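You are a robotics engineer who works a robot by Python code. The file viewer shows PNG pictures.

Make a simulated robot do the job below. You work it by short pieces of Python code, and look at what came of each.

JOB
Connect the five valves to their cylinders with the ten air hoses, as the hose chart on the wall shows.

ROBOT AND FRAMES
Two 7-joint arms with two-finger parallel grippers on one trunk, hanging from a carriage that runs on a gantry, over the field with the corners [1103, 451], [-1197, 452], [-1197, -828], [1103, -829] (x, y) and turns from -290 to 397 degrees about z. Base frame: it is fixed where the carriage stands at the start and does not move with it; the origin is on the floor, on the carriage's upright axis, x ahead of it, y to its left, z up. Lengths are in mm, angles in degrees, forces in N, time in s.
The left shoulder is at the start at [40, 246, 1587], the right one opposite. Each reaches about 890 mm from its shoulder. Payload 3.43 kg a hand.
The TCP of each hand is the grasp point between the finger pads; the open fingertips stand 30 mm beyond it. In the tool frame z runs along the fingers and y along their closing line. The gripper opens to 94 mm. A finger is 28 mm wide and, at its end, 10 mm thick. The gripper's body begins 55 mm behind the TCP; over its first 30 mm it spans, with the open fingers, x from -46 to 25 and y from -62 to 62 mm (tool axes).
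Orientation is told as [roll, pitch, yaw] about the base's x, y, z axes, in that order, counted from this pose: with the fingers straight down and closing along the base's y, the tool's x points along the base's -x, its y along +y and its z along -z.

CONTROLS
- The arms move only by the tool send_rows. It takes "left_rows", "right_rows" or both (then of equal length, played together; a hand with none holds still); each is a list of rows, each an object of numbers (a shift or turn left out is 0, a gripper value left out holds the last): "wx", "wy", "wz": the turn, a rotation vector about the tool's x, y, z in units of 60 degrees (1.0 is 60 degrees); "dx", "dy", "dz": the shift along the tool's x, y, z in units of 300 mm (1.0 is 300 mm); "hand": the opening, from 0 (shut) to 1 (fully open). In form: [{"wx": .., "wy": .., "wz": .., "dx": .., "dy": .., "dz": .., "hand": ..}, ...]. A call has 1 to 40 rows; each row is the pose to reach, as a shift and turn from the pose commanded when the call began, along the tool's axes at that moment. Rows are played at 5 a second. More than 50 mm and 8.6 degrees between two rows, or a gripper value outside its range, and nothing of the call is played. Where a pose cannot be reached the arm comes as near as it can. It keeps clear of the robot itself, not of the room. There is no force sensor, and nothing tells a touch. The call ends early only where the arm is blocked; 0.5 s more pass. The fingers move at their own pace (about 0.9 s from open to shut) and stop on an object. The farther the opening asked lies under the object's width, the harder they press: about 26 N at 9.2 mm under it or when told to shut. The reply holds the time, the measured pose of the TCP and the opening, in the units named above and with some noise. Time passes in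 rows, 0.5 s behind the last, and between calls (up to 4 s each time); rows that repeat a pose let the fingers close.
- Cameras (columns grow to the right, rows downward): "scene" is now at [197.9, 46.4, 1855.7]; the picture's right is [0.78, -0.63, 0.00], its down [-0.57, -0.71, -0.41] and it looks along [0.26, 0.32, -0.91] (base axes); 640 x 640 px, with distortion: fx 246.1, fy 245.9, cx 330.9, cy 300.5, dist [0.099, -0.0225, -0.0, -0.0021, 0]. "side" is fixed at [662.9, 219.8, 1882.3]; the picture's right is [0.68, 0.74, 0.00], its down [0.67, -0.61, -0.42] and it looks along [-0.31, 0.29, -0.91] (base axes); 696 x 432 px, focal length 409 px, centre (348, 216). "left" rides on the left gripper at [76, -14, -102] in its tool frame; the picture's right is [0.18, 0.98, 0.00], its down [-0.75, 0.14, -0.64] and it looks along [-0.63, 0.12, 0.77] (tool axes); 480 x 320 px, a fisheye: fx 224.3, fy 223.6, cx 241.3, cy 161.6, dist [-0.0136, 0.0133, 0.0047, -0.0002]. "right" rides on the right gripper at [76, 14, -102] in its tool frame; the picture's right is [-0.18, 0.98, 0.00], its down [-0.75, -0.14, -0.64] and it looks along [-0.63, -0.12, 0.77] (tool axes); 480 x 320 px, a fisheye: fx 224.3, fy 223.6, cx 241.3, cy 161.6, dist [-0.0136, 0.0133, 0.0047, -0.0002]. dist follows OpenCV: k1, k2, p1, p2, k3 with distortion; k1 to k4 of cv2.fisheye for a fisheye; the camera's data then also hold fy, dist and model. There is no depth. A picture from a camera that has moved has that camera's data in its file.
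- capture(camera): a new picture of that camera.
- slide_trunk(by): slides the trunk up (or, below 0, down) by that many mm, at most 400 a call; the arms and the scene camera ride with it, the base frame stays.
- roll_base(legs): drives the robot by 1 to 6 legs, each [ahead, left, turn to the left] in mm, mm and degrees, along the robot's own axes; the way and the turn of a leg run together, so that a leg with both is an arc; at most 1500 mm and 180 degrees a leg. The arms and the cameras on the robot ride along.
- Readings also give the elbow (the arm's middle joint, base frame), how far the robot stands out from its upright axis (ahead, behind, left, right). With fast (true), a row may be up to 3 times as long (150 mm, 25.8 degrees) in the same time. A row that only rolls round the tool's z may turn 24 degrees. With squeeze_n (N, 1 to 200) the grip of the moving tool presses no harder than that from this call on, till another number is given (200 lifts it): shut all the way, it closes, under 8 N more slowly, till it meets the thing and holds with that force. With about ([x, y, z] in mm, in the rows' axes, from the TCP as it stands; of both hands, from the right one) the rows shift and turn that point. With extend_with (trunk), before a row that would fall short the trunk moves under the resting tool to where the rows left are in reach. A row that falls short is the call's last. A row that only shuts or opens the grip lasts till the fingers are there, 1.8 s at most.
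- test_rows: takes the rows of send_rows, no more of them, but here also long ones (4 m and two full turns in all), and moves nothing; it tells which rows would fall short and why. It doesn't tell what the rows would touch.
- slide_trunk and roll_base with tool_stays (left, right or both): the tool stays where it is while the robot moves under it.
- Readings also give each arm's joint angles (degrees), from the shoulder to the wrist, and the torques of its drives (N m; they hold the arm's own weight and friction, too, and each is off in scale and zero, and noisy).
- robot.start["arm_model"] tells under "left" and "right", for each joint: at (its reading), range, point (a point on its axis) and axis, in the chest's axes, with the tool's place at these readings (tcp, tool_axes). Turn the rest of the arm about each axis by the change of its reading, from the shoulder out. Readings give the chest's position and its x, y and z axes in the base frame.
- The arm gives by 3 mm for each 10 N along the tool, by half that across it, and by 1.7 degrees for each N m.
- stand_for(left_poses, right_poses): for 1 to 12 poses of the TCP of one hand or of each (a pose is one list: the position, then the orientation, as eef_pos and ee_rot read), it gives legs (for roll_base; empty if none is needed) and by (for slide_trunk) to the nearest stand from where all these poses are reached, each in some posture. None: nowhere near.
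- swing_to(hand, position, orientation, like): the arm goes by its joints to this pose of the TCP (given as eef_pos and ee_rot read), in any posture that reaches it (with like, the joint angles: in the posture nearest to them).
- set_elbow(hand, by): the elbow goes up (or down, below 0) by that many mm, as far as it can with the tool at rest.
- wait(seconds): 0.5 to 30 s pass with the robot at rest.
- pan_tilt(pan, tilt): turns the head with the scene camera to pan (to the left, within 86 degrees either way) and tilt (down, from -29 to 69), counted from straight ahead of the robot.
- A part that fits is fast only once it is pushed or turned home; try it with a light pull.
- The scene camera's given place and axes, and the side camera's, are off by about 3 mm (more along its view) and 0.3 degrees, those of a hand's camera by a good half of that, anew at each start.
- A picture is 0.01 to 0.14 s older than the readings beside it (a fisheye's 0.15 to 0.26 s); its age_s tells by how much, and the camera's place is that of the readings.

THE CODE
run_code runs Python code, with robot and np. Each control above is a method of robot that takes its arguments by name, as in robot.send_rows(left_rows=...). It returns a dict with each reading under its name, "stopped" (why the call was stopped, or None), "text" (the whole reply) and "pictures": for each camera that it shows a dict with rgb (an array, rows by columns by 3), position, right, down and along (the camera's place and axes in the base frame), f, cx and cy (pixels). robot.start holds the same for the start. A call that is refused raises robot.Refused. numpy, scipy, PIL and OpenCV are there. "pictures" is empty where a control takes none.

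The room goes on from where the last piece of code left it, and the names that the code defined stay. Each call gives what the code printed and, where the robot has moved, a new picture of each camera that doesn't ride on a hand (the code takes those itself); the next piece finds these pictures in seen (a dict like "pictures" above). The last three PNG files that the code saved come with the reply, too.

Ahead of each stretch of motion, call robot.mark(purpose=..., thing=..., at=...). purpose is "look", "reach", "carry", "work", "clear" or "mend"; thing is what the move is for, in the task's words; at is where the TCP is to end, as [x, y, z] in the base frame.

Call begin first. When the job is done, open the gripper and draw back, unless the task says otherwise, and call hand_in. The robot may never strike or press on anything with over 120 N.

Request:
begin()

```text
The code runs in /workdir/runs/start0.
clock: 0.0
left_eef_pos: [258.9, 294.4, 1123.0]
left_ee_rot: [0.0, 0.0, 0.0]
left_width: 93.7
left_joint angles: [-28.9, -3.3, 8.4, 129.8, 6.4, -100.9, -15.2]
left_joint torques: [1.17, 0.41, 0.77, 9.78, -0.09, -0.06, -0.06]
left_elbow: [-94.2, 230.8, 1272.1]
right_eef_pos: [534.0, 5.1, 1086.7]
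right_ee_rot: [0.0, 0.0, 0.0]
right_width: 93.8
right_joint angles: [26.6, -12.7, -23.6, 60.8, -2.0, -90.1, 28.7]
right_joint torques: [16.57, -8.26, 0.36, 7.8, 0.01, -0.1, -0.03]
right_elbow: [214.3, -160.1, 1308.5]
trunk travel left (down, up): [-740.0, 41.0]
robot x, y, heading: [-3.3, 2.7, -0.0]
stands out: [587.0, 164.0, 357.0, 315.0]
chest position: [0.6, 0.2, 1588.1]
chest axes: [[1.0, 0.0, 0.0], [0.0, 1.0, 0.0], [0.0, 0.0, 1.0]]
head pan, tilt: [50.8, 65.6]
at 0 s; pictures: scene, side
```

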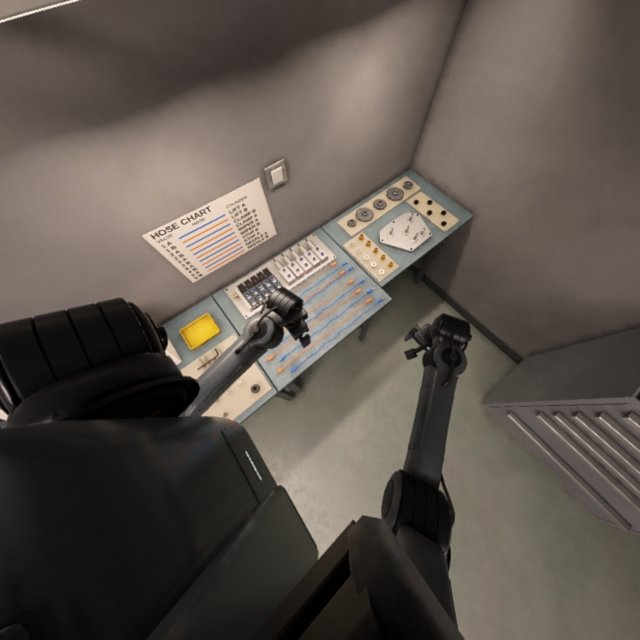

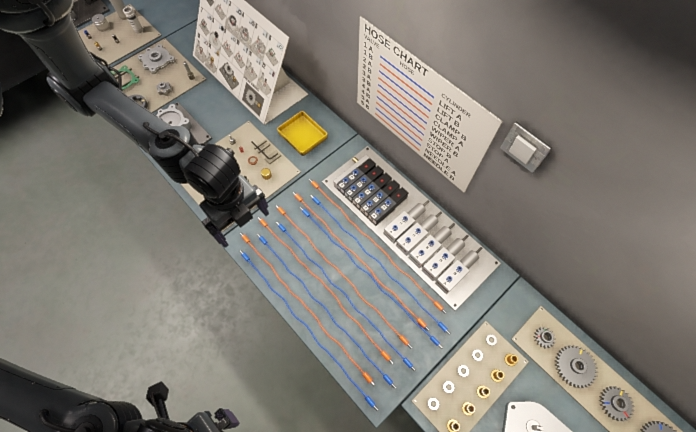

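```python
from PIL import Image
import cv2, json, os
print(os.getcwd())
print(robot.start.keys())
for k,v in robot.start['pictures'].items():
    print(k,{a:(b if a!='rgb' else b.shape) for a,b in v.items()})
print(json.dumps(robot.start['arm_model'],default=lambda o:o.tolist()))
def save(img,name,box=None,s=1):
    im=Image.fromarray(np.asarray(img))
    if box: im=im.crop(box)
    if s!=1: im=im.resize((int(im.width*s),int(im.height*s)),Image.BICUBIC)
    im.save(name)
sd=robot.start['pictures']['side']; sc=robot.start['pictures']['scene']
save(sd['rgb'],'a.png',(345,5,515,200),6)
save(sd['rgb'],'b.png',(220,130,520,432),4)
save(sc['rgb'],'c.png',(130,160,410,400),4.5)
```

```text
/workdir/runs/start0
dict_keys(['stopped', 'text', 'clock', 'left_eef_pos', 'left_ee_rot', 'left_width', 'left_joint angles', 'left_joint torques', 'left_elbow', 'right_eef_pos', 'right_ee_rot', 'right_width', 'right_joint angles', 'right_joint torques', 'right_elbow', 'trunk travel left (down, up)', 'robot x, y, heading', 'stands out', 'chest position', 'chest axes', 'head pan, tilt', 'pictures', 'arm_model'])
scene {'position': array([ 197.9,   46.4, 1855.7]), 'right': array([ 0.7754, -0.6314,  0.    ]), 'down': array([-0.575 , -0.7062, -0.4132]), 'along': array([ 0.2609,  0.3204, -0.9107]), 'f': 246.1, 'cx': 330.9, 'cy': 300.5, 'fy': 245.9, 'dist': array([ 0.099 , -0.0225, -0.    , -0.0021,  0.    ]), 'model': 'radial', 'age_s': 0.013, 'rgb': (640, 640, 3)}
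right {'position': array([ 457.7,   19.4, 1189.7]), 'right': array([ 0.1844,  0.9828, -0.0011]), 'down': array([ 0.7535, -0.1407,  0.6422]), 'along': array([ 0.631 , -0.1193, -0.7665]), 'f': 224.3, 'cx': 241.3, 'cy': 161.6, 'fy': 223.6, 'dist': array([-0.0136,  0.0133,  0.0047, -0.0002]), 'model': 'fisheye', 'age_s': 0.233, 'rgb': (320, 480, 3)}
left {'position': array([ 182.1,  281.2, 1225.2]), 'right': array([-1.851e-01,  9.827e-01,  1.000e-04]), 'down': array([0.7533, 0.1419, 0.6423]), 'along': array([ 0.6311,  0.119 , -0.7665]), 'f': 224.3, 'cx': 241.3, 'cy': 161.6, 'fy': 223.6, 'dist': array([-0.0136,  0.0133,  0.0047, -0.0002]), 'model': 'fisheye', 'age_s': 0.203, 'rgb': (320, 480, 3)}
side {'position': array([ 662.9,  219.8, 1882.3]), 'right': array([0.6775, 0.7355, 0.    ]), 'down': array([ 0.6661, -0.6135, -0.4241]), 'along': array([-0.312 ,  0.2873, -0.9056]), 'f': 409.2, 'cx': 348.0, 'cy': 216.0, 'age_s': 0.036, 'rgb': (432, 696, 3)}
{"left": {"at": [-28.9, -3.26, 8.37, 129.83, 6.45, -100.85, -15.23], "range": [[-66.0, 170.0], [-23.0, 147.0], [-147.0, 147.0], [2.0, 144.0], [-84.0, 84.0], [-115.0, 115.0], [-172.0, 172.0]], "point": [[40.0, 173.2, 0.0], [40.0, 246.2, 0.0], [-9.0, 240.4, -88.8], [-96.5, 231.5, -311.3], [184.0, 274.9, -289.1], [258.1, 295.1, -274.3], [258.1, 295.1, -329.3]], "axis": [[0.0, -1.0, 0.0], [0.8755, 0.0, -0.4833], [0.4825, 0.0568, 0.8741], [0.1546, -0.9877, -0.0211], [-0.1816, -0.0495, 0.9821], [0.2628, -0.9649, 0.0], [0.0, 0.0, 1.0]], "slides": [false, false, false, false, false, false, false], "tcp": [258.1, 295.1, -464.3], "tool_axes": [[-1.0, 0.0, 0.0], [0.0, 1.0, 0.0], [0.0, 0.0, -1.0]]}, "right": {"at": [26.63, -12.68, -23.62, 60.83, -2.01, -90.13, 28.65], "range": [[-66.0, 170.0], [-23.0, 147.0], [-147.0, 147.0], [2.0, 144.0], [-84.0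, 84.0], [-115.0, 115.0], [-172.0, 172.0]], "point": [[40.0, -173.2, 0.0], [40.0, -246.2, 0.0], [84.5, -223.9, -88.6], [212.6, -159.6, -280.1], [465.6, -32.7, -310.8], [534.2, 4.8, -310.6], [534.2, 4.8, -365.6]], "axis": [[0.0, -1.0, 0.0], [-0.8939, 0.0, -0.4483], [0.4374, 0.2195, -0.8721], [0.4484, -0.8939, -0.0001], [0.002, 0.0011, -1.0], [0.4795, -0.8775, 0.0], [0.0, 0.0, -1.0]], "slides": [false, false, false, false, false, false, false], "tcp": [534.2, 4.8, -500.6], "tool_axes": [[-1.0, 0.0, 0.0], [0.0, 1.0, 0.0], [0.0, 0.0, -1.0]]}}
at 0 s; pictures: a.png, b.png, c.png
```

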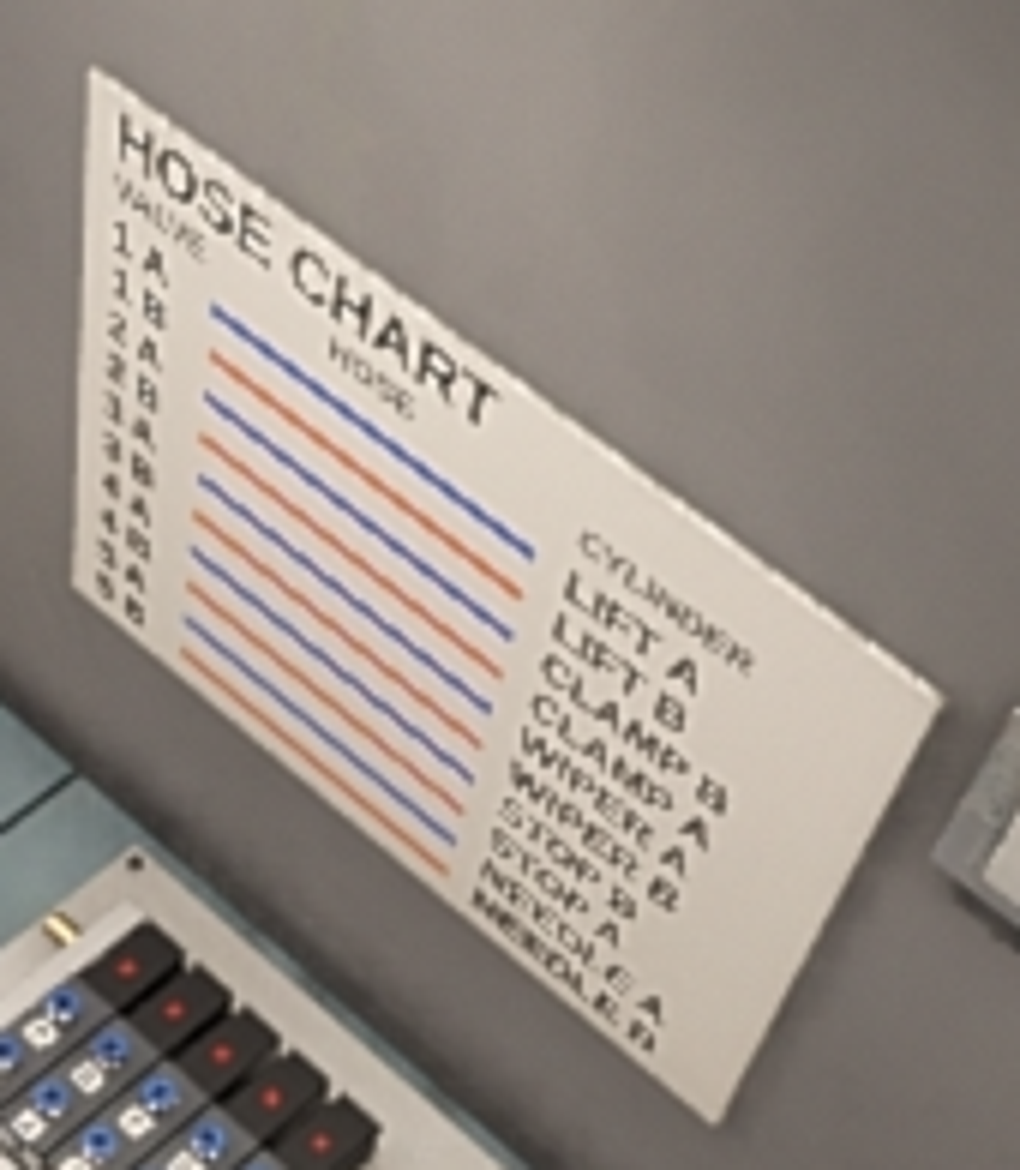

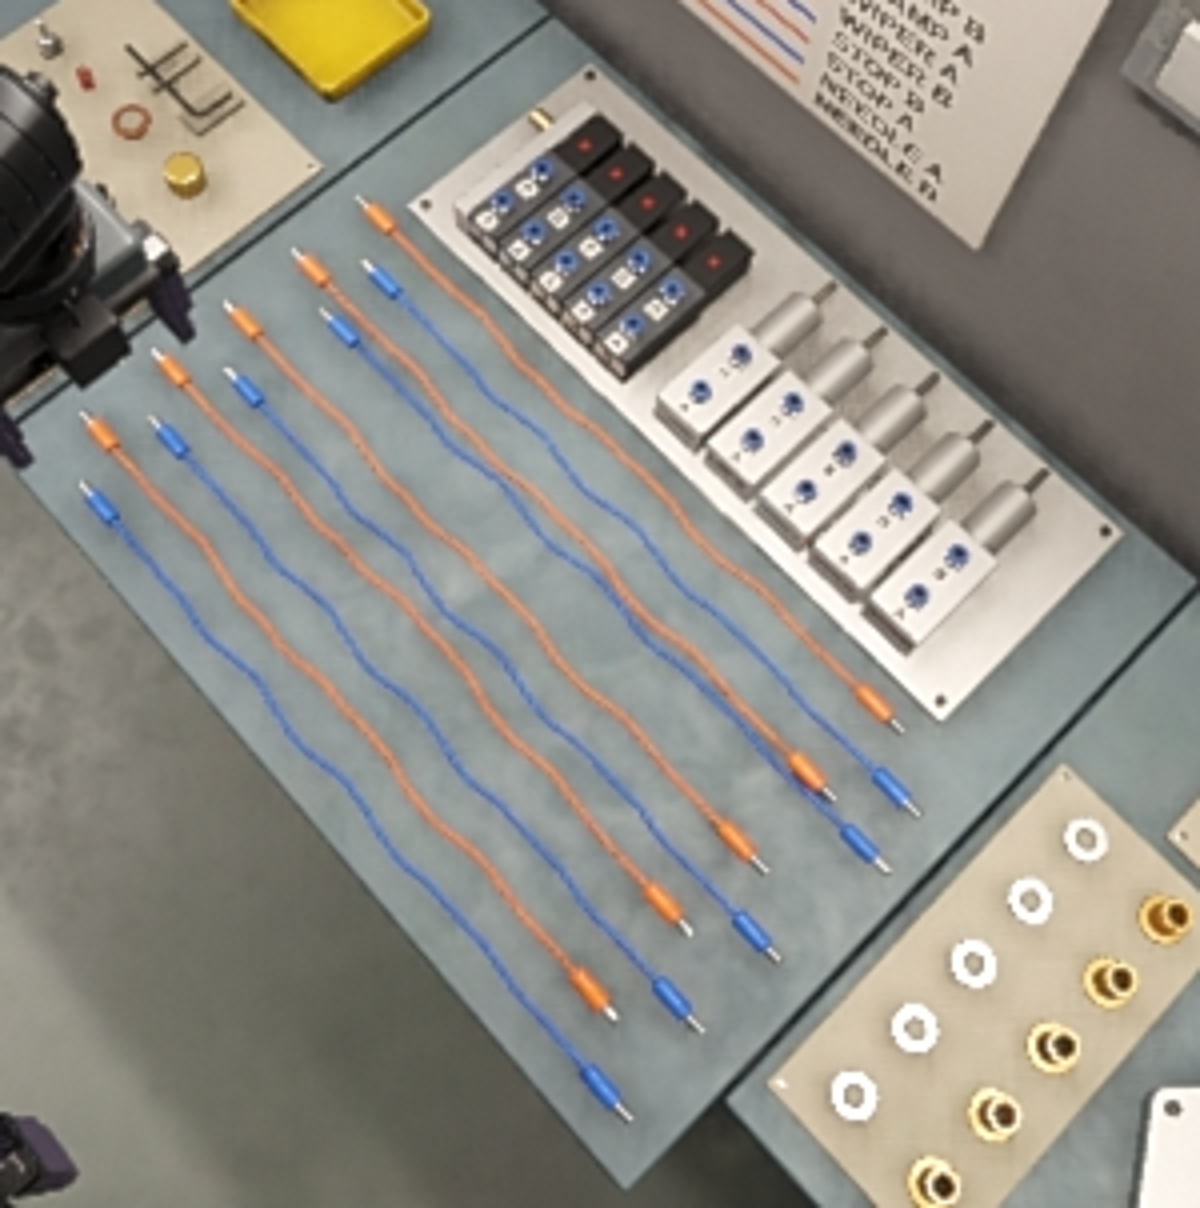

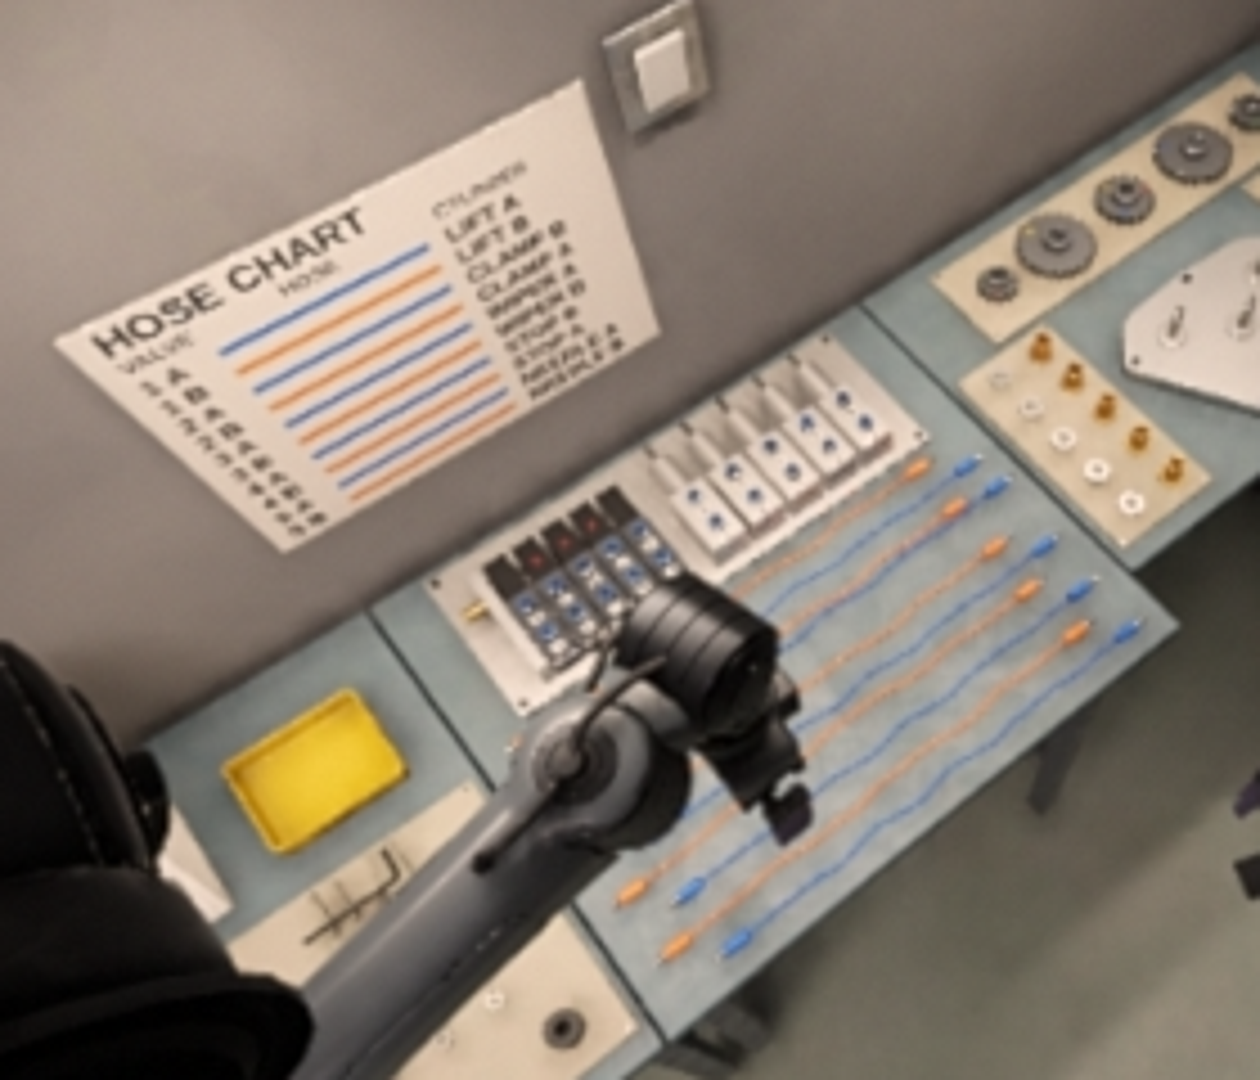

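```python
from scipy.spatial.transform import Rotation as Rot
from scipy.optimize import least_squares
np.set_printoptions(precision=2,suppress=True,linewidth=160)
def Kmat(c): return np.array([[c['f'],0,c['cx']],[0,c.get('fy',c['f']),c['cy']],[0,0,1.]])
def Rcam(c):
    M=np.array([c['right'],c['down'],c['along']],float)
    u,s,vt=np.linalg.svd(M); return u@vt
def proj(c,P):
    P=np.asarray(P,float); sh=P.shape[:-1]; P=P.reshape(-1,3)
    Q=(P-np.asarray(c['position']))@Rcam(c).T
    x=Q[:,0]/Q[:,2]; y=Q[:,1]/Q[:,2]
    m=c.get('model')
    if m=='fisheye':
        r=np.hypot(Q[:,0],Q[:,1]); th=np.arctan2(r,Q[:,2]); k=c['dist']
        td=th*(1+k[0]*th**2+k[1]*th**4+k[2]*th**6+k[3]*th**8)
        x=td*Q[:,0]/np.maximum(r,1e-9); y=td*Q[:,1]/np.maximum(r,1e-9)
    elif m=='radial':
        k1,k2,p1,p2,k3=c['dist']; r2=x*x+y*y; g=1+k1*r2+k2*r2**2+k3*r2**3
        x,y=x*g+2*p1*x*y+p2*(r2+2*x*x), y*g+p1*(r2+2*y*y)+2*p2*x*y
    return np.stack([c['f']*x+c['cx'],c.get('fy',c['f'])*y+c['cy']],-1).reshape(sh+(2,))
def ray(c,uv):
    uv=np.asarray(uv,float); sh=uv.shape[:-1]; uv=uv.reshape(-1,2)
    m=c.get('model')
    xd=(uv[:,0]-c['cx'])/c['f']; yd=(uv[:,1]-c['cy'])/c.get('fy',c['f'])
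    if m=='fisheye':
        td=np.hypot(xd,yd); th=td.copy(); k=c['dist']
        for i in range(20): th=td/(1+k[0]*th**2+k[1]*th**4+k[2]*th**6+k[3]*th**8)
        s=np.sin(th)/np.maximum(td,1e-9); d=np.stack([xd*s,yd*s,np.cos(th)],-1)
    else:
        x,y=xd.copy(),yd.copy()
        if m=='radial':
            k1,k2,p1,p2,k3=c['dist']
            for i in range(30):
                r2=x*x+y*y; g=1+k1*r2+k2*r2**2+k3*r2**3
                x,y=(xd-(2*p1*x*y+p2*(r2+2*x*x)))/g,(yd-(p1*(r2+2*y*y)+2*p2*x*y))/g
        d=np.stack([x,y,np.ones_like(x)],-1); d/=np.linalg.norm(d,axis=1)[:,None]
    return (d@Rcam(c)).reshape(sh+(3,))
def onz(c,uv,z):
    d=ray(c,uv); p=np.asarray(c['position']); t=(z-p[2])/d[...,2]
    return p+d*t[...,None]
def tri(obs):
    A=np.zeros((3,3)); b=np.zeros(3)
    for c,uv in obs:
        d=ray(c,uv); M=np.eye(3)-np.outer(d,d); A+=M; b+=M@np.asarray(c['position'])
    P=np.linalg.solve(A,b)
    return P,[np.round(proj(c,P)-np.asarray(uv),1) for c,uv in obs]
fb=lambda x,y:(220+x/4-0.5,130+y/4-0.5)
fc=lambda x,y:(130+x/4.5-0.5,160+y/4.5-0.5)
fa=lambda x,y:(345+x/6-0.5,5+y/6-0.5)
pairs={'screw bl':((590,75),(436,583)),'screw br':((1105,531),(826,339)),'screw fr':((940,701),(919,436)),'screw fl':((426,205),(523,703)),
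'bench fr':((627,1190),(1180,627)),'c1A':((701,392),(716,522)),'c1B':((741,355),(694,496)),'c5A':((917,597),(866,422)),'c5B':((958,555),(843,399)),
'v1B':((541,171),(527,604)),'v5B':((672,291),(643,531)),'o far R':((877,705),(918,467)),'b near R':((600,1086),(1126,630)),'b near L':((101,505),(736,941)),'o near L':((102,432),(677,947))}
for k,(a,b) in pairs.items(): print(k,*tri([(sd,fb(*a)),(sc,fc(*b))]))
for a,b in [((91,66),(53,342)),((944,702),(582,78)),((718,1128),(660,332)),((72,583),(285,553))]:
    print('chart',*tri([(sd,fa(*a)),(sc,fc(*b))]))
save(robot.start['pictures']['left']['rgb'],'a.png',None,2.5)
save(robot.start['pictures']['right']['rgb'],'b.png',None,2.5)
```

```text
screw bl [156.64 769.1  803.92] [array([ 0.3, -0.9]), array([0.6, 0.4])]
screw br [670.85 773.32 797.25] [array([ 0.4, -1. ]), array([0.5, 0.4])]
screw fr [671.29 600.15 794.42] [array([ 0.5, -1.2]), array([0.6, 0.4])]
screw fl [155.38 598.05 800.07] [array([ 0.5, -1.2]), array([0.8, 0.5])]
bench fr [738.34 244.22 781.19] [array([ 0.6, -1.4]), array([0.7, 0.3])]
c1A [416.48 625.1  842.35] [array([ 0.5, -1.3]), array([0.7, 0.5])]
c1B [416.25 664.62 844.33] [array([ 0.5, -1.2]), array([0.6, 0.4])]
c5A [615.48 623.75 844.79] [array([ 0.6, -1.4]), array([0.6, 0.5])]
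c5B [615.05 665.21 843.17] [array([ 0.4, -1.1]), array([0.5, 0.4])]
v1B [215.08 660.74 850.85] [array([ 0.4, -1. ]), array([0.6, 0.4])]
v5B [350.08 661.28 849.08] [array([ 0.3, -0.7]), array([0.4, 0.3])]
o far R [644.32 568.05 794.32] [array([ 0.6, -1.5]), array([0.7, 0.5])]
b near R [685.5  272.73 796.  ] [array([ 0.9, -2.1]), array([1. , 0.5])]
b near L [184.33 271.54 803.04] [array([ 0.7, -1.3]), array([0.8, 0.5])]
o near L [139.23 303.84 799.06] [array([ 0.4, -0.8]), array([0.5, 0.3])]
chart [  71.31  802.24 1217.15] [array([ 0.2, -0.7]), array([0.6, 0.4])]
chart [ 487.85  804.09 1216.56] [array([ 0.4, -1. ]), array([0.5, 0.5])]
chart [488.09 806.86 915.  ] [array([ 0.5, -1.2]), array([0.6, 0.5])]
chart [ 71.96 799.42 923.73] [array([ 0.2, -0.7]), array([0.5, 0.3])]
at 0 s; pictures: a.png, b.png
```

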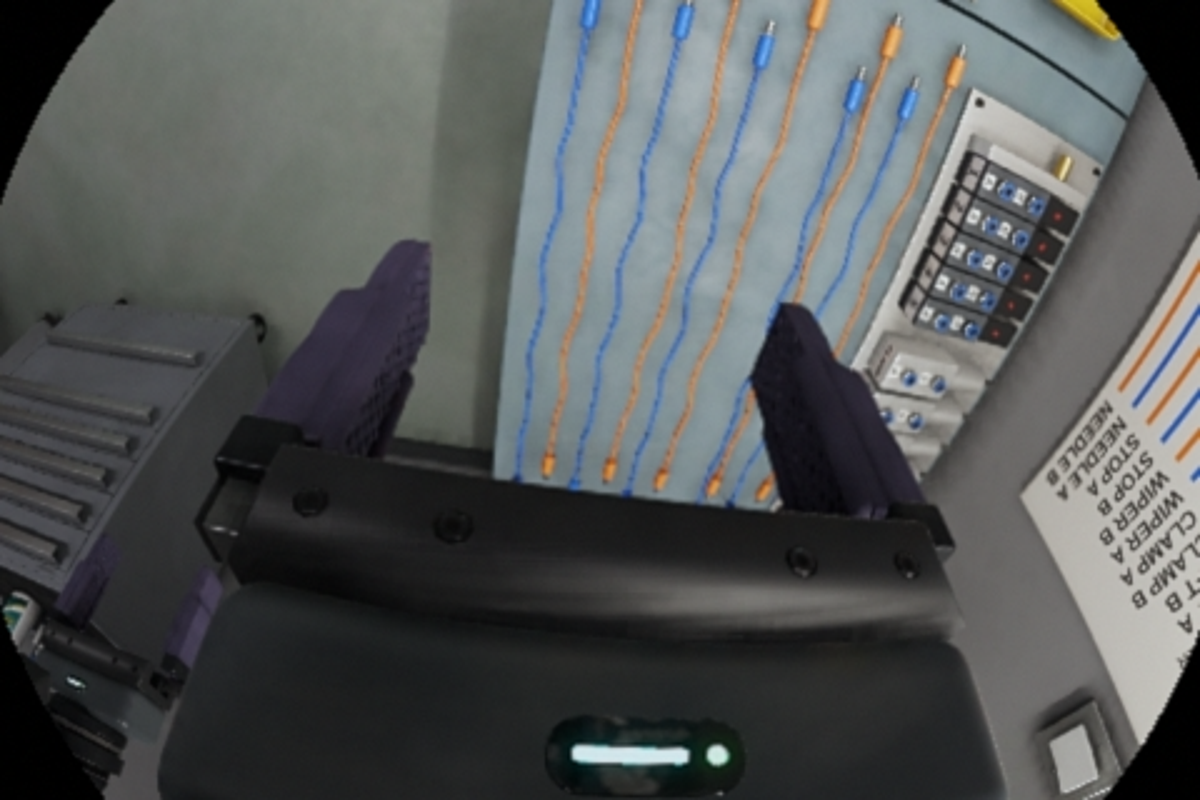

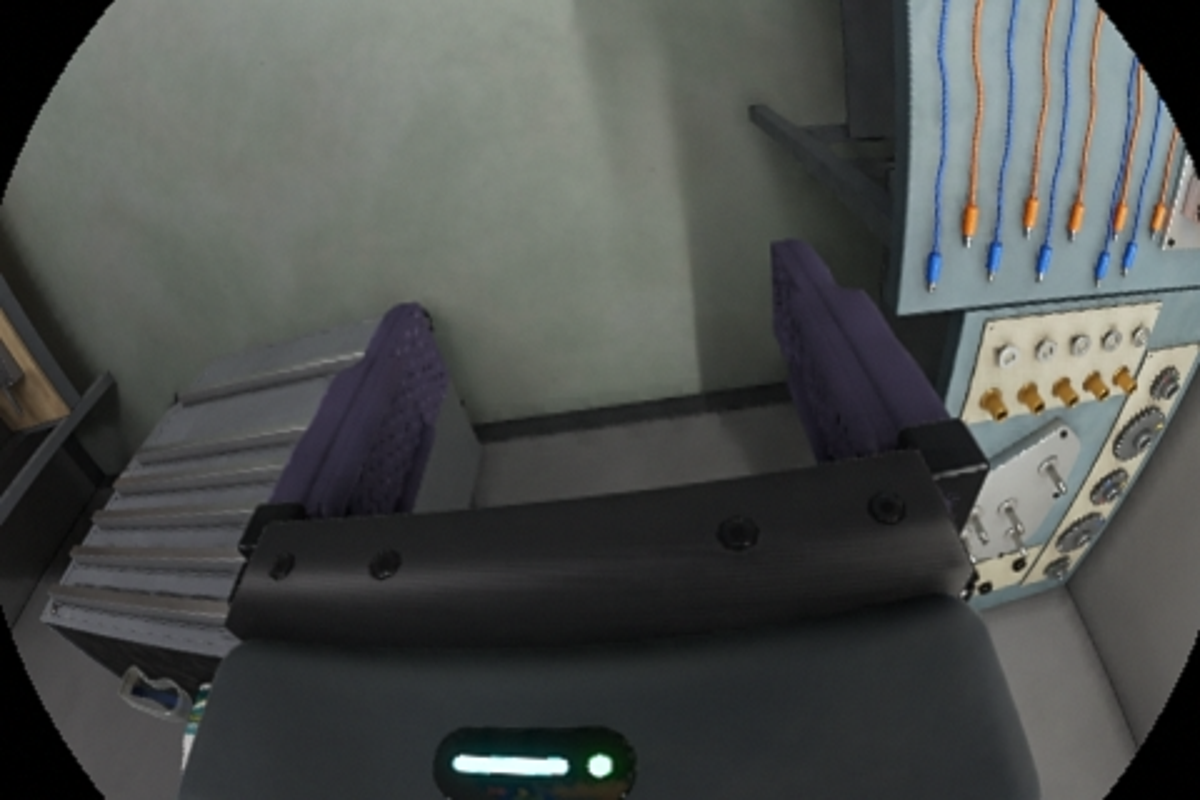

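```python
R0=np.diag([-1.,1,-1])
def rpy2R(r): return Rot.from_euler('xyz',r,degrees=True).as_matrix()@R0
def R2rpy(R): return Rot.from_matrix(R@R0.T).as_euler('xyz',degrees=True)
def cap(name,n=1):
    rs=[robot.capture(camera=name) for i in range(n)]
    cs=[r['pictures'][name] for r in rs]
    c=dict(cs[-1]); c['rgb']=np.mean([x['rgb'].astype(np.float32) for x in cs],0).round().astype(np.uint8)
    for k in ['position','right','down','along']: c[k]=np.mean([x[k] for x in cs],0)
    c['reads']=[{k:v for k,v in r.items() if k!='pictures'} for r in rs]
    return c
def plane_view(c,O,U,V,ur,vr,s,gamma=1.0,grid=None):
    us=np.arange(ur[0],ur[1],1/s); vs=np.arange(vr[1],vr[0],-1/s)
    P=np.asarray(O,float)+us[None,:,None]*np.asarray(U,float)+vs[:,None,None]*np.asarray(V,float)
    uv=proj(c,P).astype(np.float32)
    im=cv2.remap(c['rgb'],uv[...,0],uv[...,1],cv2.INTER_CUBIC)
    if gamma!=1: im=(255*(im/255.)**gamma).astype(np.uint8)
    im=np.ascontiguousarray(im)
    if grid:
        ov=im.copy()
        for u in np.arange(np.ceil(ur[0]/grid)*grid,ur[1],grid):
            x=int(round((u-ur[0])*s)); cv2.line(ov,(x,0),(x,im.shape[0]),(255,255,0),1)
        for v in np.arange(np.ceil(vr[0]/grid)*grid,vr[1],grid):
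            y=int(round((vr[1]-v)*s)); cv2.line(ov,(0,y),(im.shape[1],y),(255,255,0),1)
        im=cv2.addWeighted(im,0.7,ov,0.3,0)
        for u in np.arange(np.ceil(ur[0]/grid)*grid,ur[1],grid):
            cv2.putText(im,str(int(u)),(int(round((u-ur[0])*s))+2,12),0,0.4,(255,255,0),1)
        for v in np.arange(np.ceil(vr[0]/grid)*grid,vr[1],grid):
            cv2.putText(im,str(int(v)),(2,int(round((vr[1]-v)*s))-2),0,0.4,(255,255,0),1)
    return im
L0=cap('left',6); S0=cap('side',6); Rr0=cap('right',6); C0=cap('scene',4)
print(L0['reads'][0])
for r in L0['reads']: print(r.get('left_eef_pos'),r.get('left_ee_rot'),r.get('clock'))
p=np.array(robot.start['left_eef_pos']); R=rpy2R(robot.start['left_ee_rot'])
a=plane_view(L0,p+R[:,1]*46.9,R[:,0],-R[:,2],(-40,40),(-45,60),8,0.5,10)
b=plane_view(L0,p-R[:,1]*46.9,R[:,0],-R[:,2],(-40,40),(-45,60),8,0.5,10)
save(np.hstack([a,b]),'a.png')
save(plane_view(S0,[0,0,797],[1,0,0],[0,1,0],(80,760),(220,820),2,1,50),'b.png')
save(plane_view(L0,[0,0,797],[1,0,0],[0,1,0],(80,760),(220,820),2,1,50),'c.png')
```

```text
{'stopped': None, 'text': 'taken', 'taken': ''}
None None None
None None None
None None None
None None None
None None None
None None None
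at 0 s; pictures: a.png, b.png, c.png
```

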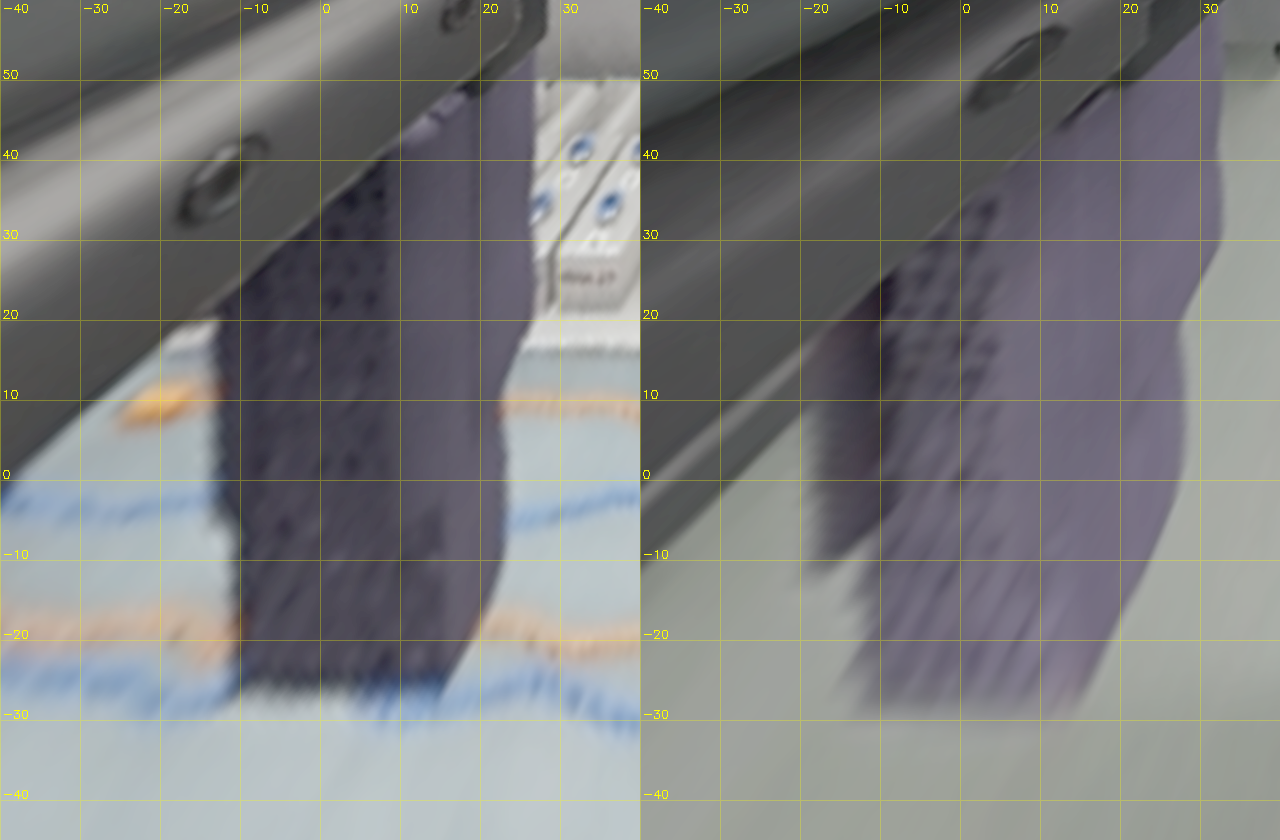

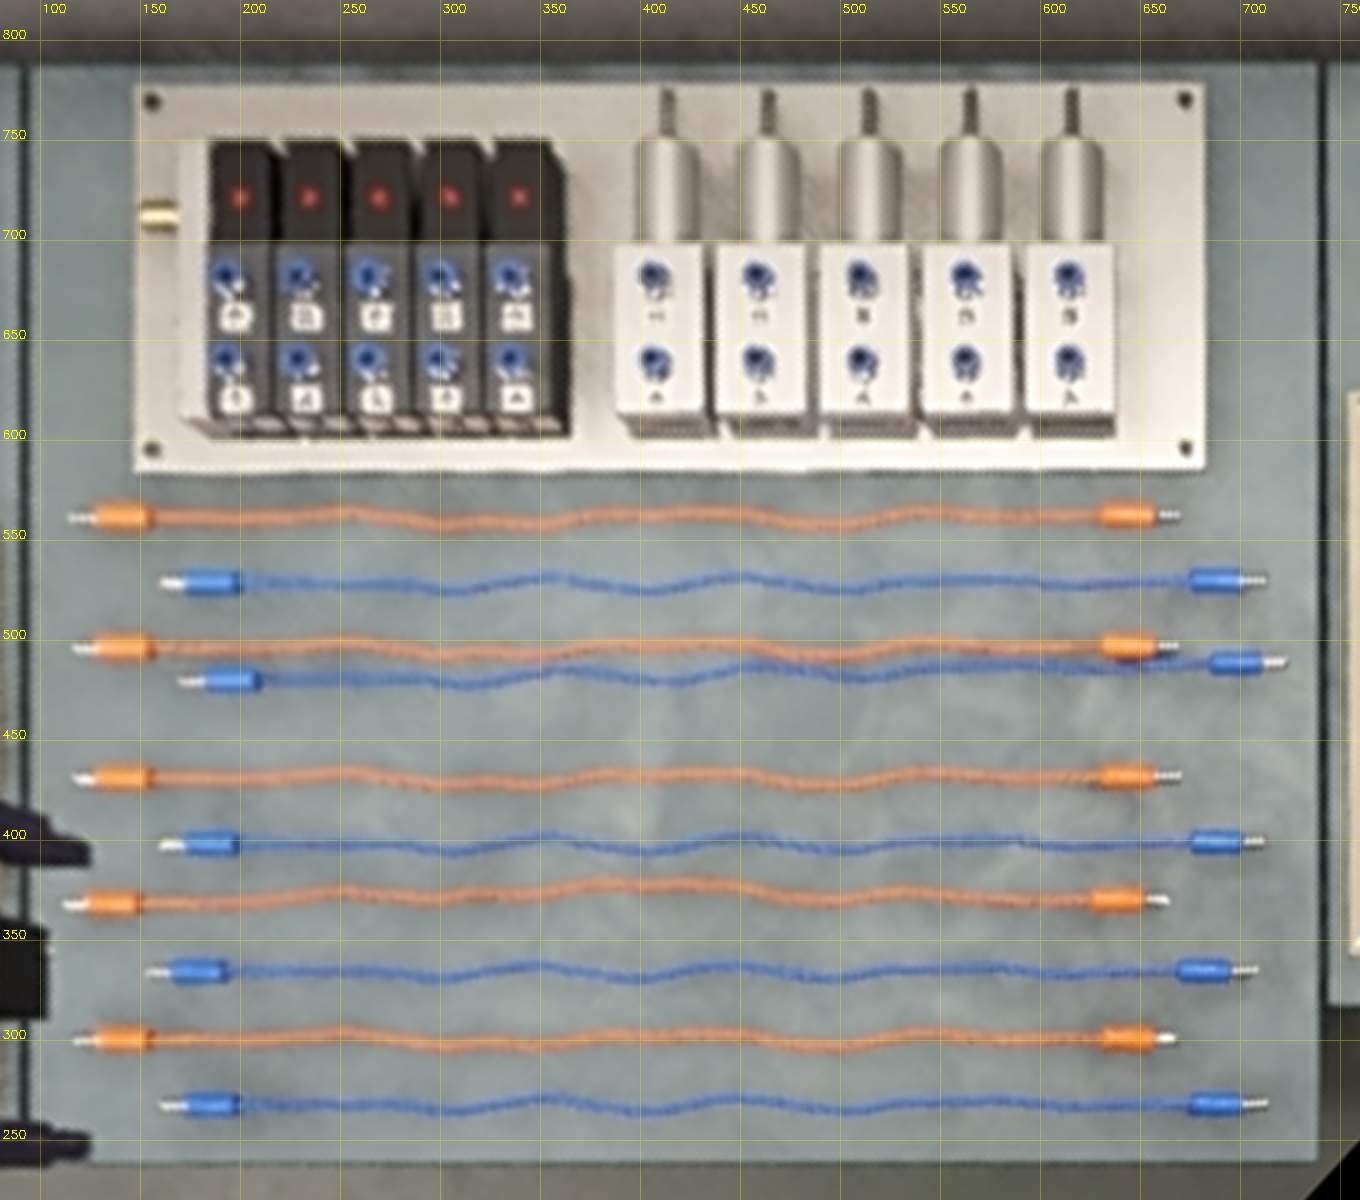

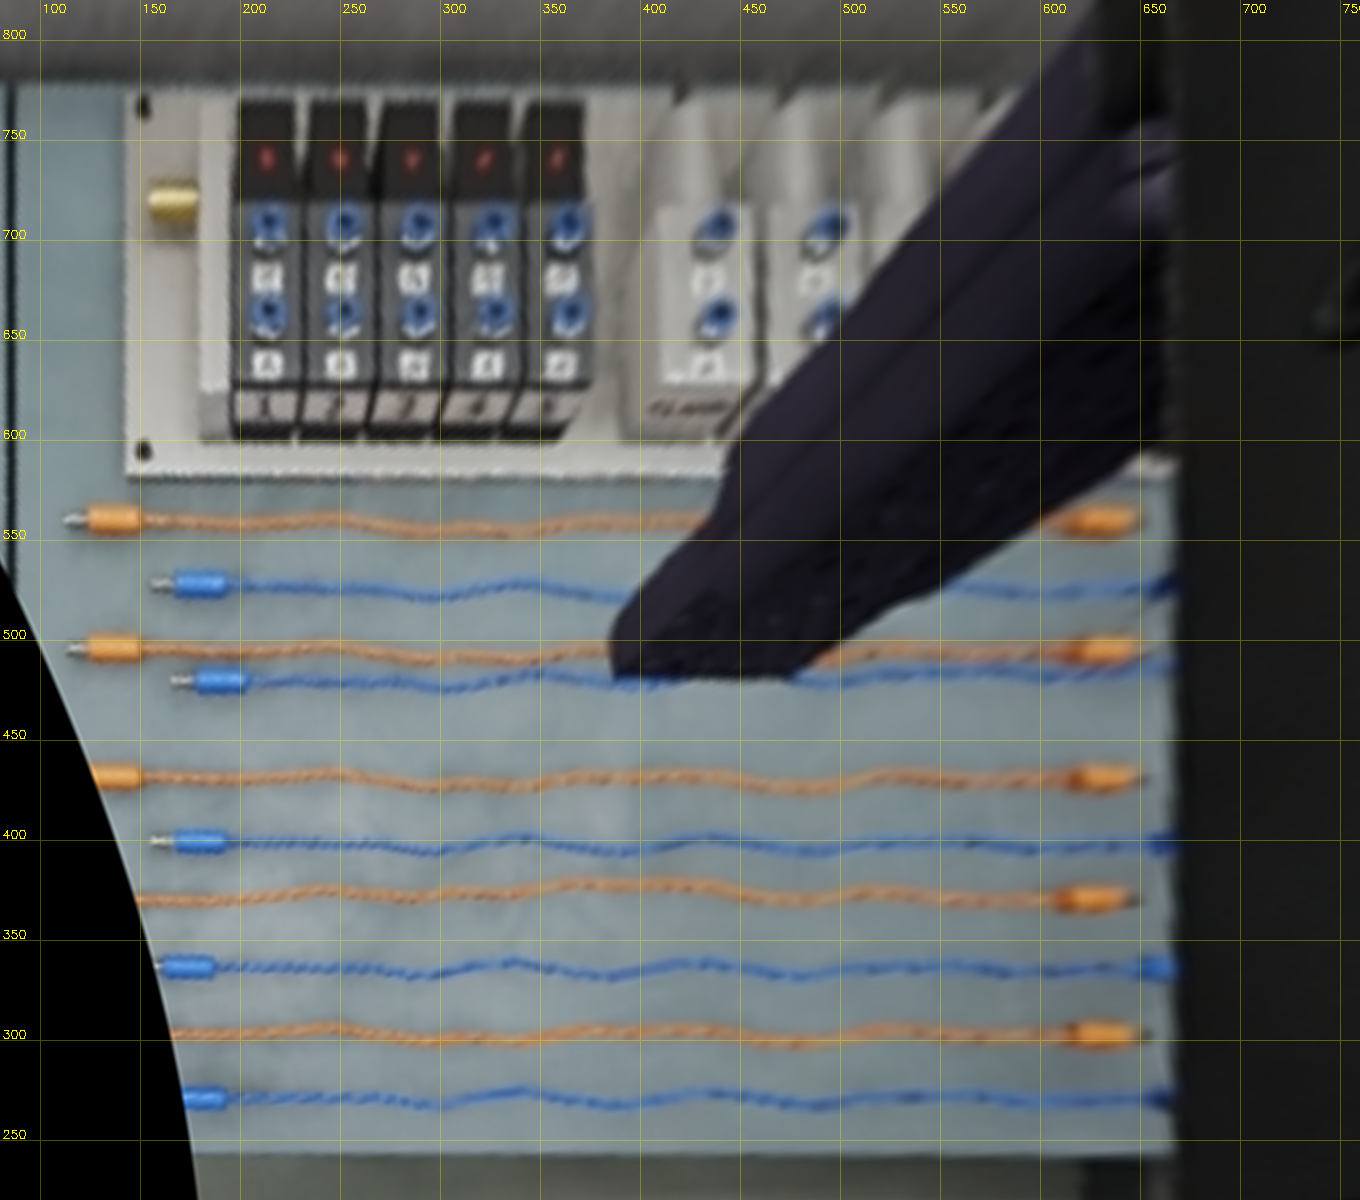

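```python
AM=robot.start['arm_model']
def rod(a,t):
    K=np.array([[0,-a[2],a[1]],[a[2],0,-a[0]],[-a[1],a[0],0]]); return np.eye(3)+np.sin(t)*K+(1-np.cos(t))*K@K
ARM={}
for h in ['left','right']:
    m=AM[h]; ax=np.array(m['axis'],float); ax/=np.linalg.norm(ax,axis=1)[:,None]
    ARM[h]=dict(at=np.array(m['at']),rng=np.array(m['range']),pt=np.array(m['point'],float),ax=ax,tcp=np.array(m['tcp']),R=np.array(m['tool_axes']).T)
def fk(h,q):
    m=ARM[h]; R=np.eye(3); t=np.zeros(3); pts=[]; axs=[]
    for i in range(7):
        pts.append(R@m['pt'][i]+t); axs.append(R@m['ax'][i])
        Ri=rod(m['ax'][i],np.radians(q[i]-m['at'][i])); ti=m['pt'][i]-Ri@m['pt'][i]
        t=R@ti+t; R=R@Ri
    return R@m['tcp']+t,R@m['R'],np.array(pts),np.array(axs)
def Rz(d): return rod(np.array([0,0,1.]),np.radians(d))
def Ry(d): return rod(np.array([0,1.,0]),np.radians(d))
def Rx(d): return rod(np.array([1.,0,0]),np.radians(d))
def ik(h,p,R,stand,q0,it=60,w=0.3):
    # stand=(x,y,heading,chest z)
    C=Rz(stand[2]); o=np.array([stand[0],stand[1],stand[3]])
    pt=C.T@(np.asarray(p)-o); Rt=C.T@R; m=ARM[h]; q=np.array(q0,float)
    mid=m['rng'].mean(1); half=(m['rng'][:,1]-m['rng'][:,0])/2
    for k in range(it):
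        P,Rc,pts,axs=fk(h,q)
        e=np.r_[(pt-P)/300,Rot.from_matrix(Rt@Rc.T).as_rotvec()]
        J=np.vstack([np.cross(axs,P-pts).T/300,axs.T])
        Ji=J.T@np.linalg.inv(J@J.T+1e-4*np.eye(6))
        u=(q-mid)/half; g=-w*u**5 if k<it-6 else 0*u
        dq=Ji@e+(np.eye(7)-Ji@J)@g
        dq*=min(1,0.3/np.abs(dq).max()) if np.abs(dq).max()>0 else 1
        q=np.clip(q+np.degrees(dq),m['rng'][:,0],m['rng'][:,1])
    P,Rc,pts,axs=fk(h,q)
    err=np.linalg.norm(pt-P)+300*np.linalg.norm(Rot.from_matrix(Rt@Rc.T).as_rotvec())
    marg=np.minimum(q-m['rng'][:,0],m['rng'][:,1]-q).min()
    return q,err,marg,pts@C.T+o
def toolR(s,n,al):
    # s: stem direction, n: side the hand leans to; camera on the n side
    s=np.asarray(s,float); n=np.asarray(n,float); a=np.radians(al)
    z=np.cos(a)*s-np.sin(a)*n; x=np.sin(a)*s+np.cos(a)*n
    return np.stack([x,np.cross(z,x),z],1)
def azv(d): return np.array([np.cos(np.radians(d)),np.sin(np.radians(d)),0])
rng=np.random.default_rng(0)
def best(h,p,R,stand,n=4):
    out=[]
    seeds=[[20,20,0,70,0,-40,0],[10,10,30,80,40,-40,60],[10,10,-30,80,-40,-40,-60],[0,40,0,60,0,0,0]]
    for s in seeds[:n]:
        q,e,mg,pts=ik(h,p,R,stand,s,40)
        if e<2: out.append((mg,q,pts))
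    return max(out,key=lambda x:x[0]) if out else None
import time; t0=time.time()
al=37
UP=np.array([0,0,1.]); DN=-UP
for stand in [(415,50,90,1400),(415,50,90,1500),(415,200,90,1450),(415,200,90,1550),(415,300,90,1500)]:
    print(stand)
    for nm,p,R in [('pick far',[145,562,797],toolR([-1,0,0],UP,al)),('pick near',[190,270,797],toolR([-1,0,0],UP,al)),
                   ('ins side',[215,662,865],toolR(DN,azv(180),al)),('ins diag',[280,662,865],toolR(DN,azv(225),al)),('ins front',[350,662,865],toolR(DN,azv(270),al))]:
        b=best('left',np.array(p)-R[:,2]*25,R,stand)
        print('  ',nm,None if b is None else (round(b[0]),b[1].round(),b[2][3].round(),b[2][5].round()))
print(time.time()-t0)
```

```text
(415, 50, 90, 1400)
   pick far (22, array([ 38.,   4., -63.,  35., -13., -93., -34.]), array([ 172.,  311., 1141.]), array([317., 562., 926.]))
   pick near None
   ins side (23, array([  67.,   17., -115.,   25.,  -37.,   51.,   29.]), array([  97.,  390., 1256.]), array([  86.,  662., 1037.]))
   ins diag (39, array([ 28.,  21., -30.,  67., -45., -29.,  28.]), array([  63.,  264., 1127.]), array([ 189.,  571., 1037.]))
   ins front (28, array([ 20.,   5., -41.,  72.,  12., -56.,  30.]), array([ 159.,  231., 1091.]), array([ 350.,  533., 1037.]))
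(415, 50, 90, 1500)
   pick far None
   pick near (13, array([  11.,   14.,  -79.,   62.,    0., -102.,  -17.]), array([ 117.,  163., 1172.]), array([362., 270., 926.]))
   ins side None
   ins diag (37, array([ 32.,  14., -37.,  40., -34., -14.,  15.]), array([ 106.,  289., 1232.]), array([ 189.,  571., 1037.]))
   ins front (23, array([ 25.,   0., -45.,  47.,  10., -38.,  39.]), array([ 189.,  255., 1203.]), array([ 350.,  533., 1037.]))
(415, 200, 90, 1450)
   pick far (13, array([  21.,   17.,  -68.,   62.,   -7., -102.,  -27.]), array([ 100.,  369., 1143.]), array([317., 562., 926.]))
   pick near (1, array([   3.,   24.,  -90.,   85.,    4., -114.,   -6.]), array([  61.,  255., 1128.]), array([362., 270., 926.]))
   ins side (28, array([ 38.,  40., -65.,  66., -56.,   9.,   8.]), array([ -28.,  421., 1240.]), array([  86.,  662., 1037.]))
   ins diag (49, array([  2.,  27., -27.,  90., -35., -32.,  24.]), array([  27.,  278., 1143.]), array([ 189.,  571., 1037.]))
   ins front (34, array([  1.,  11., -49.,  88.,  33., -52.,  19.]), array([ 129.,  269., 1113.]), array([ 350.,  533., 1037.]))
(415, 200, 90, 1550)
   pick far None
   pick near (22, array([ -4.,  -1., -89.,  34.,  60., -86., -57.]), array([ 204.,  218., 1212.]), array([362., 270., 926.]))
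   ins side (29, array([ 42.,  23., -80.,  31., -47.,  25.,  -1.]), array([  63.,  459., 1312.]), array([  86.,  662., 1037.]))
   ins diag (44, array([  6.,  21., -33.,  68., -25., -19.,  13.]), array([  61.,  302., 1233.]), array([ 189.,  571., 1037.]))
   ins front (29, array([  5.,   6., -49.,  65.,  25., -36.,  30.]), array([ 160.,  288., 1213.]), array([ 350.,  533., 1037.]))
(415, 300, 90, 1500)
   pick far (17, array([ 14.,  15., -85.,  57.,  37., -98., -52.]), array([ 113.,  425., 1175.]), array([317., 562., 926.]))
   pick near (9, array([  -4.,   18.,  -96.,   70.,    4., -106.,    4.]), array([  96.,  314., 1169.]), array([362., 270., 926.]))
   ins side (33, array([ 19.,  44., -53.,  76., -51.,   1.,   3.]), array([ -47.,  441., 1257.]), array([  86.,  662., 1037.]))
   ins diag (49, array([-13.,  29., -28.,  95., -22., -28.,  15.]), array([  19.,  299., 1197.]), array([ 189.,  571., 1037.]))
   ins front (35, array([-10.,  12., -52.,  89.,  41., -41.,  17.]), array([ 125.,  301., 1165.]), array([ 350.,  533., 1037.]))
1.8599214553833008
at 0 s; pictures: none, as the robot has not moved
```

```python
t0=time.time()
al=40
for y in [50,120,190,260]:
  for z in [1400,1450,1500,1550]:
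    stand=(415,y,90,z); row=[]
    for nm,p,R in [('pick far',[145,562,797],toolR([-1,0,0],UP,al)),('pm',[145,430,797],toolR([-1,0,0],UP,al)),('pick near',[190,270,797],toolR([-1,0,0],UP,al)),
                   ('ins side',[215,662,865],toolR(DN,azv(180),al)),('ins diag',[280,662,865],toolR(DN,azv(225),al)),('ins front',[350,662,865],toolR(DN,azv(270),al))]:
        b=best('left',np.array(p)-R[:,2]*25,R,stand)
        row.append(None if b is None else round(b[0]))
    print(stand,row)
print(time.time()-t0)
for i in range(5):
    c=robot.capture(camera='left')['pictures']['left']; print(c['position'],c['along']*1000,c['right']*1000)
```

```text
(415, 50, 90, 1400) [22, 8, None, 22, 41, 29]
(415, 50, 90, 1450) [None, 16, 5, None, 42, 27]
(415, 50, 90, 1500) [None, 28, 14, None, 38, 24]
(415, 50, 90, 1550) [None, None, 27, None, 9, 14]
(415, 120, 90, 1400) [12, 4, None, 26, 42, 32]
(415, 120, 90, 1450) [22, 11, 4, 32, 47, 31]
(415, 120, 90, 1500) [None, 21, 12, 19, 44, 28]
(415, 120, 90, 1550) [None, 28, 26, None, 40, 24]
(415, 190, 90, 1400) [7, 1, None, 29, 45, 35]
(415, 190, 90, 1450) [15, 9, 3, 29, 50, 33]
(415, 190, 90, 1500) [27, 17, 11, 29, 48, 31]
(415, 190, 90, 1550) [None, 29, 23, 25, 44, 28]
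(415, 260, 90, 1400) [3, 0, 0, 31, 36, 33]
(415, 260, 90, 1450) [11, 7, 3, 31, 45, 35]
(415, 260, 90, 1500) [21, 15, 11, 32, 51, 33]
(415, 260, 90, 1550) [30, 30, 24, 33, 47, 30]
9.069124698638916
[ 182.1  281.2 1225.2] [ 631.1  119.  -766.5] [-185.1  982.7    0.1]
[ 182.1  281.2 1225.2] [ 631.1  119.  -766.5] [-185.1  982.7    0.1]
[ 182.1  281.2 1225.2] [ 631.1  119.  -766.5] [-185.1  982.7    0.1]
[ 182.1  281.2 1225.2] [ 631.1  119.  -766.5] [-185.1  982.7    0.1]
[ 182.1  281.2 1225.2] [ 631.1  119.  -766.5] [-185.1  982.7    0.1]
at 0 s; pictures: none, as the robot has not moved
```

```python
from scipy.spatial.transform import Slerp
from scipy.interpolate import PchipInterpolator
LAST=robot.start
def meas(h,r=None):
    r=r or LAST
    return np.array(r[h+'_eef_pos'],float),rpy2R(r[h+'_ee_rot'])
CMD={h:meas(h) for h in ['left','right']}
GRIP={'left':1.0,'right':1.0}
def ang(Ra,Rb): return np.degrees(np.linalg.norm(Rot.from_matrix(Ra.T@Rb).as_rotvec()))
def mkrows(h,poses):
    p0,Q0=CMD[h]; rows=[]
    for p,R,g in poses:
        d=Q0.T@(p-p0)/300; w=np.degrees(Rot.from_matrix(Q0.T@R).as_rotvec())/60
        rows.append(dict(dx=float(d[0]),dy=float(d[1]),dz=float(d[2]),wx=float(w[0]),wy=float(w[1]),wz=float(w[2]),hand=float(np.clip(g,0,1))))
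    return rows
TIP=np.array([0,0,25.])
def curve(h,wps,m=400,start=None):
    # smooth curve through waypoints (p,R,g); interpolates the finger-tip point
    s0=start or (CMD[h][0],CMD[h][1],GRIP[h])
    W=[s0]+list(wps)
    P=np.array([np.asarray(w[0],float)+w[1]@TIP for w in W]); G=np.array([w[2] for w in W],float)
    u=np.arange(len(W),dtype=float)
    return W,P,G,u
def plan(wp,v=40.,w=7.5,ease=True,nmin=2,start=None):
    # wp: {hand:[(p,R,g),...]} equal counts; returns {hand:[poses]}; v mm/row, w deg/row at most
    hs=list(wp); C={h:curve(h,wp[h],start=(start or {}).get(h)) for h in hs}; n=len(wp[hs[0]])
    seg=np.array([max(max(np.linalg.norm(C[h][1][i+1]-C[h][1][i])/v,ang(C[h][0][i][1],C[h][0][i+1][1])/w) for h in hs) for i in range(n)])
    seg=np.maximum(seg,0.3); T=np.r_[0,np.cumsum(seg)]
    F={}
    for h in hs:
        W,P,G,u=C[h]
        Q=np.array([Rot.from_matrix(x[1]).as_quat() for x in W])
        for i in range(1,len(Q)):
            if Q[i]@Q[i-1]<0: Q[i]=-Q[i]
        F[h]=(PchipInterpolator(T,P),PchipInterpolator(T,Q),PchipInterpolator(T,G))
    def ev(h,t):
        R=Rot.from_quat(F[h][1](t)).as_matrix(); return F[h][0](t)-R@TIP,R,float(F[h][2](t))
    ts=np.linspace(0,T[-1],200); cost=np.zeros(199)
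    for h in hs:
        E=[ev(h,t) for t in ts]
        cost=np.maximum(cost,[max(np.linalg.norm(E[i+1][0]-E[i][0])/v,ang(E[i][1],E[i+1][1])/w) for i in range(199)])
    S=np.r_[0,np.cumsum(cost+1e-6)]
    N=max(nmin,int(np.ceil(S[-1]+(2 if ease else 0))))
    k=np.arange(N)+0.5; sp=np.minimum(1,np.minimum(k,N-k)/2) if ease else np.ones(N)
    s=np.cumsum(sp)/sp.sum()*S[-1]
    tt=np.interp(s,S,ts); tt[-1]=T[-1]
    return {h:[ev(h,t) for t in tt] for h in hs}
LOG=[]
def show(r=None):
    r=r or LAST
    for h in ['left','right']:
        p,R=meas(h,r)
        print(h,'pos',p,'meas-cmd',p-CMD[h][0],'rot',np.degrees(Rot.from_matrix(R@CMD[h][1].T).as_rotvec()),'w',r[h+'_width'],'q',np.round(r[h+'_joint angles']))
    print('t',r['clock'],'chest',r['chest position'],'stopped',r['stopped'])
def test(pl):
    r=robot.test_rows(**{h+'_rows':mkrows(h,pl[h]) for h in pl}); print(len(next(iter(pl.values()))),'rows:',r['text']); return r
def play(pl,quiet=False,**kw):
    global LAST
    n=len(next(iter(pl.values())))
    for a in range(0,n,40):
        r=robot.send_rows(**{h+'_rows':mkrows(h,pl[h][a:a+40]) for h in pl},**kw); LAST=r
        for h in pl:
            e=pl[h][a:a+40][-1]; CMD[h]=(e[0],e[1]); GRIP[h]=e[2]
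        LOG.append(({k:v for k,v in r.items() if k!='pictures'},dict(CMD)))
        if r['stopped']:
            print('STOPPED',r['text']); break
    if not quiet: show()
    return r
STAND=(415,270,90,1525)
lookR=toolR(DN,azv(270),15)
look={'left':np.array([283,505,935.]),'right':np.array([525,505,935.])}
C=Rz(90)
pre={h:[(C.T@(look[h]-[415,270,0])+[0,0,63],C.T@lookR,0.36)] for h in look}
print(pre)
pl=plan(pre); test(pl)
print('board corners',onz(sd,(265,124),792),onz(sd,(192,60),792),onz(sd,(307,97),792))
```

```text
{'left': [(array([235., 132., 998.]), array([[-0.97,  0.  ,  0.26],
       [ 0.  ,  1.  , -0.  ],
       [-0.26,  0.  , -0.97]]), 0.36)], 'right': [(array([ 235., -110.,  998.]), array([[-0.97,  0.  ,  0.26],
       [ 0.  ,  1.  , -0.  ],
       [-0.26,  0.  , -0.97]]), 0.36)]}
11 rows: every row is in reach
board corners [-143.34  591.29  792.  ] [-545.06  572.74  792.  ] [-136.52  766.23  792.  ]
at 0 s; pictures: scene, side
```

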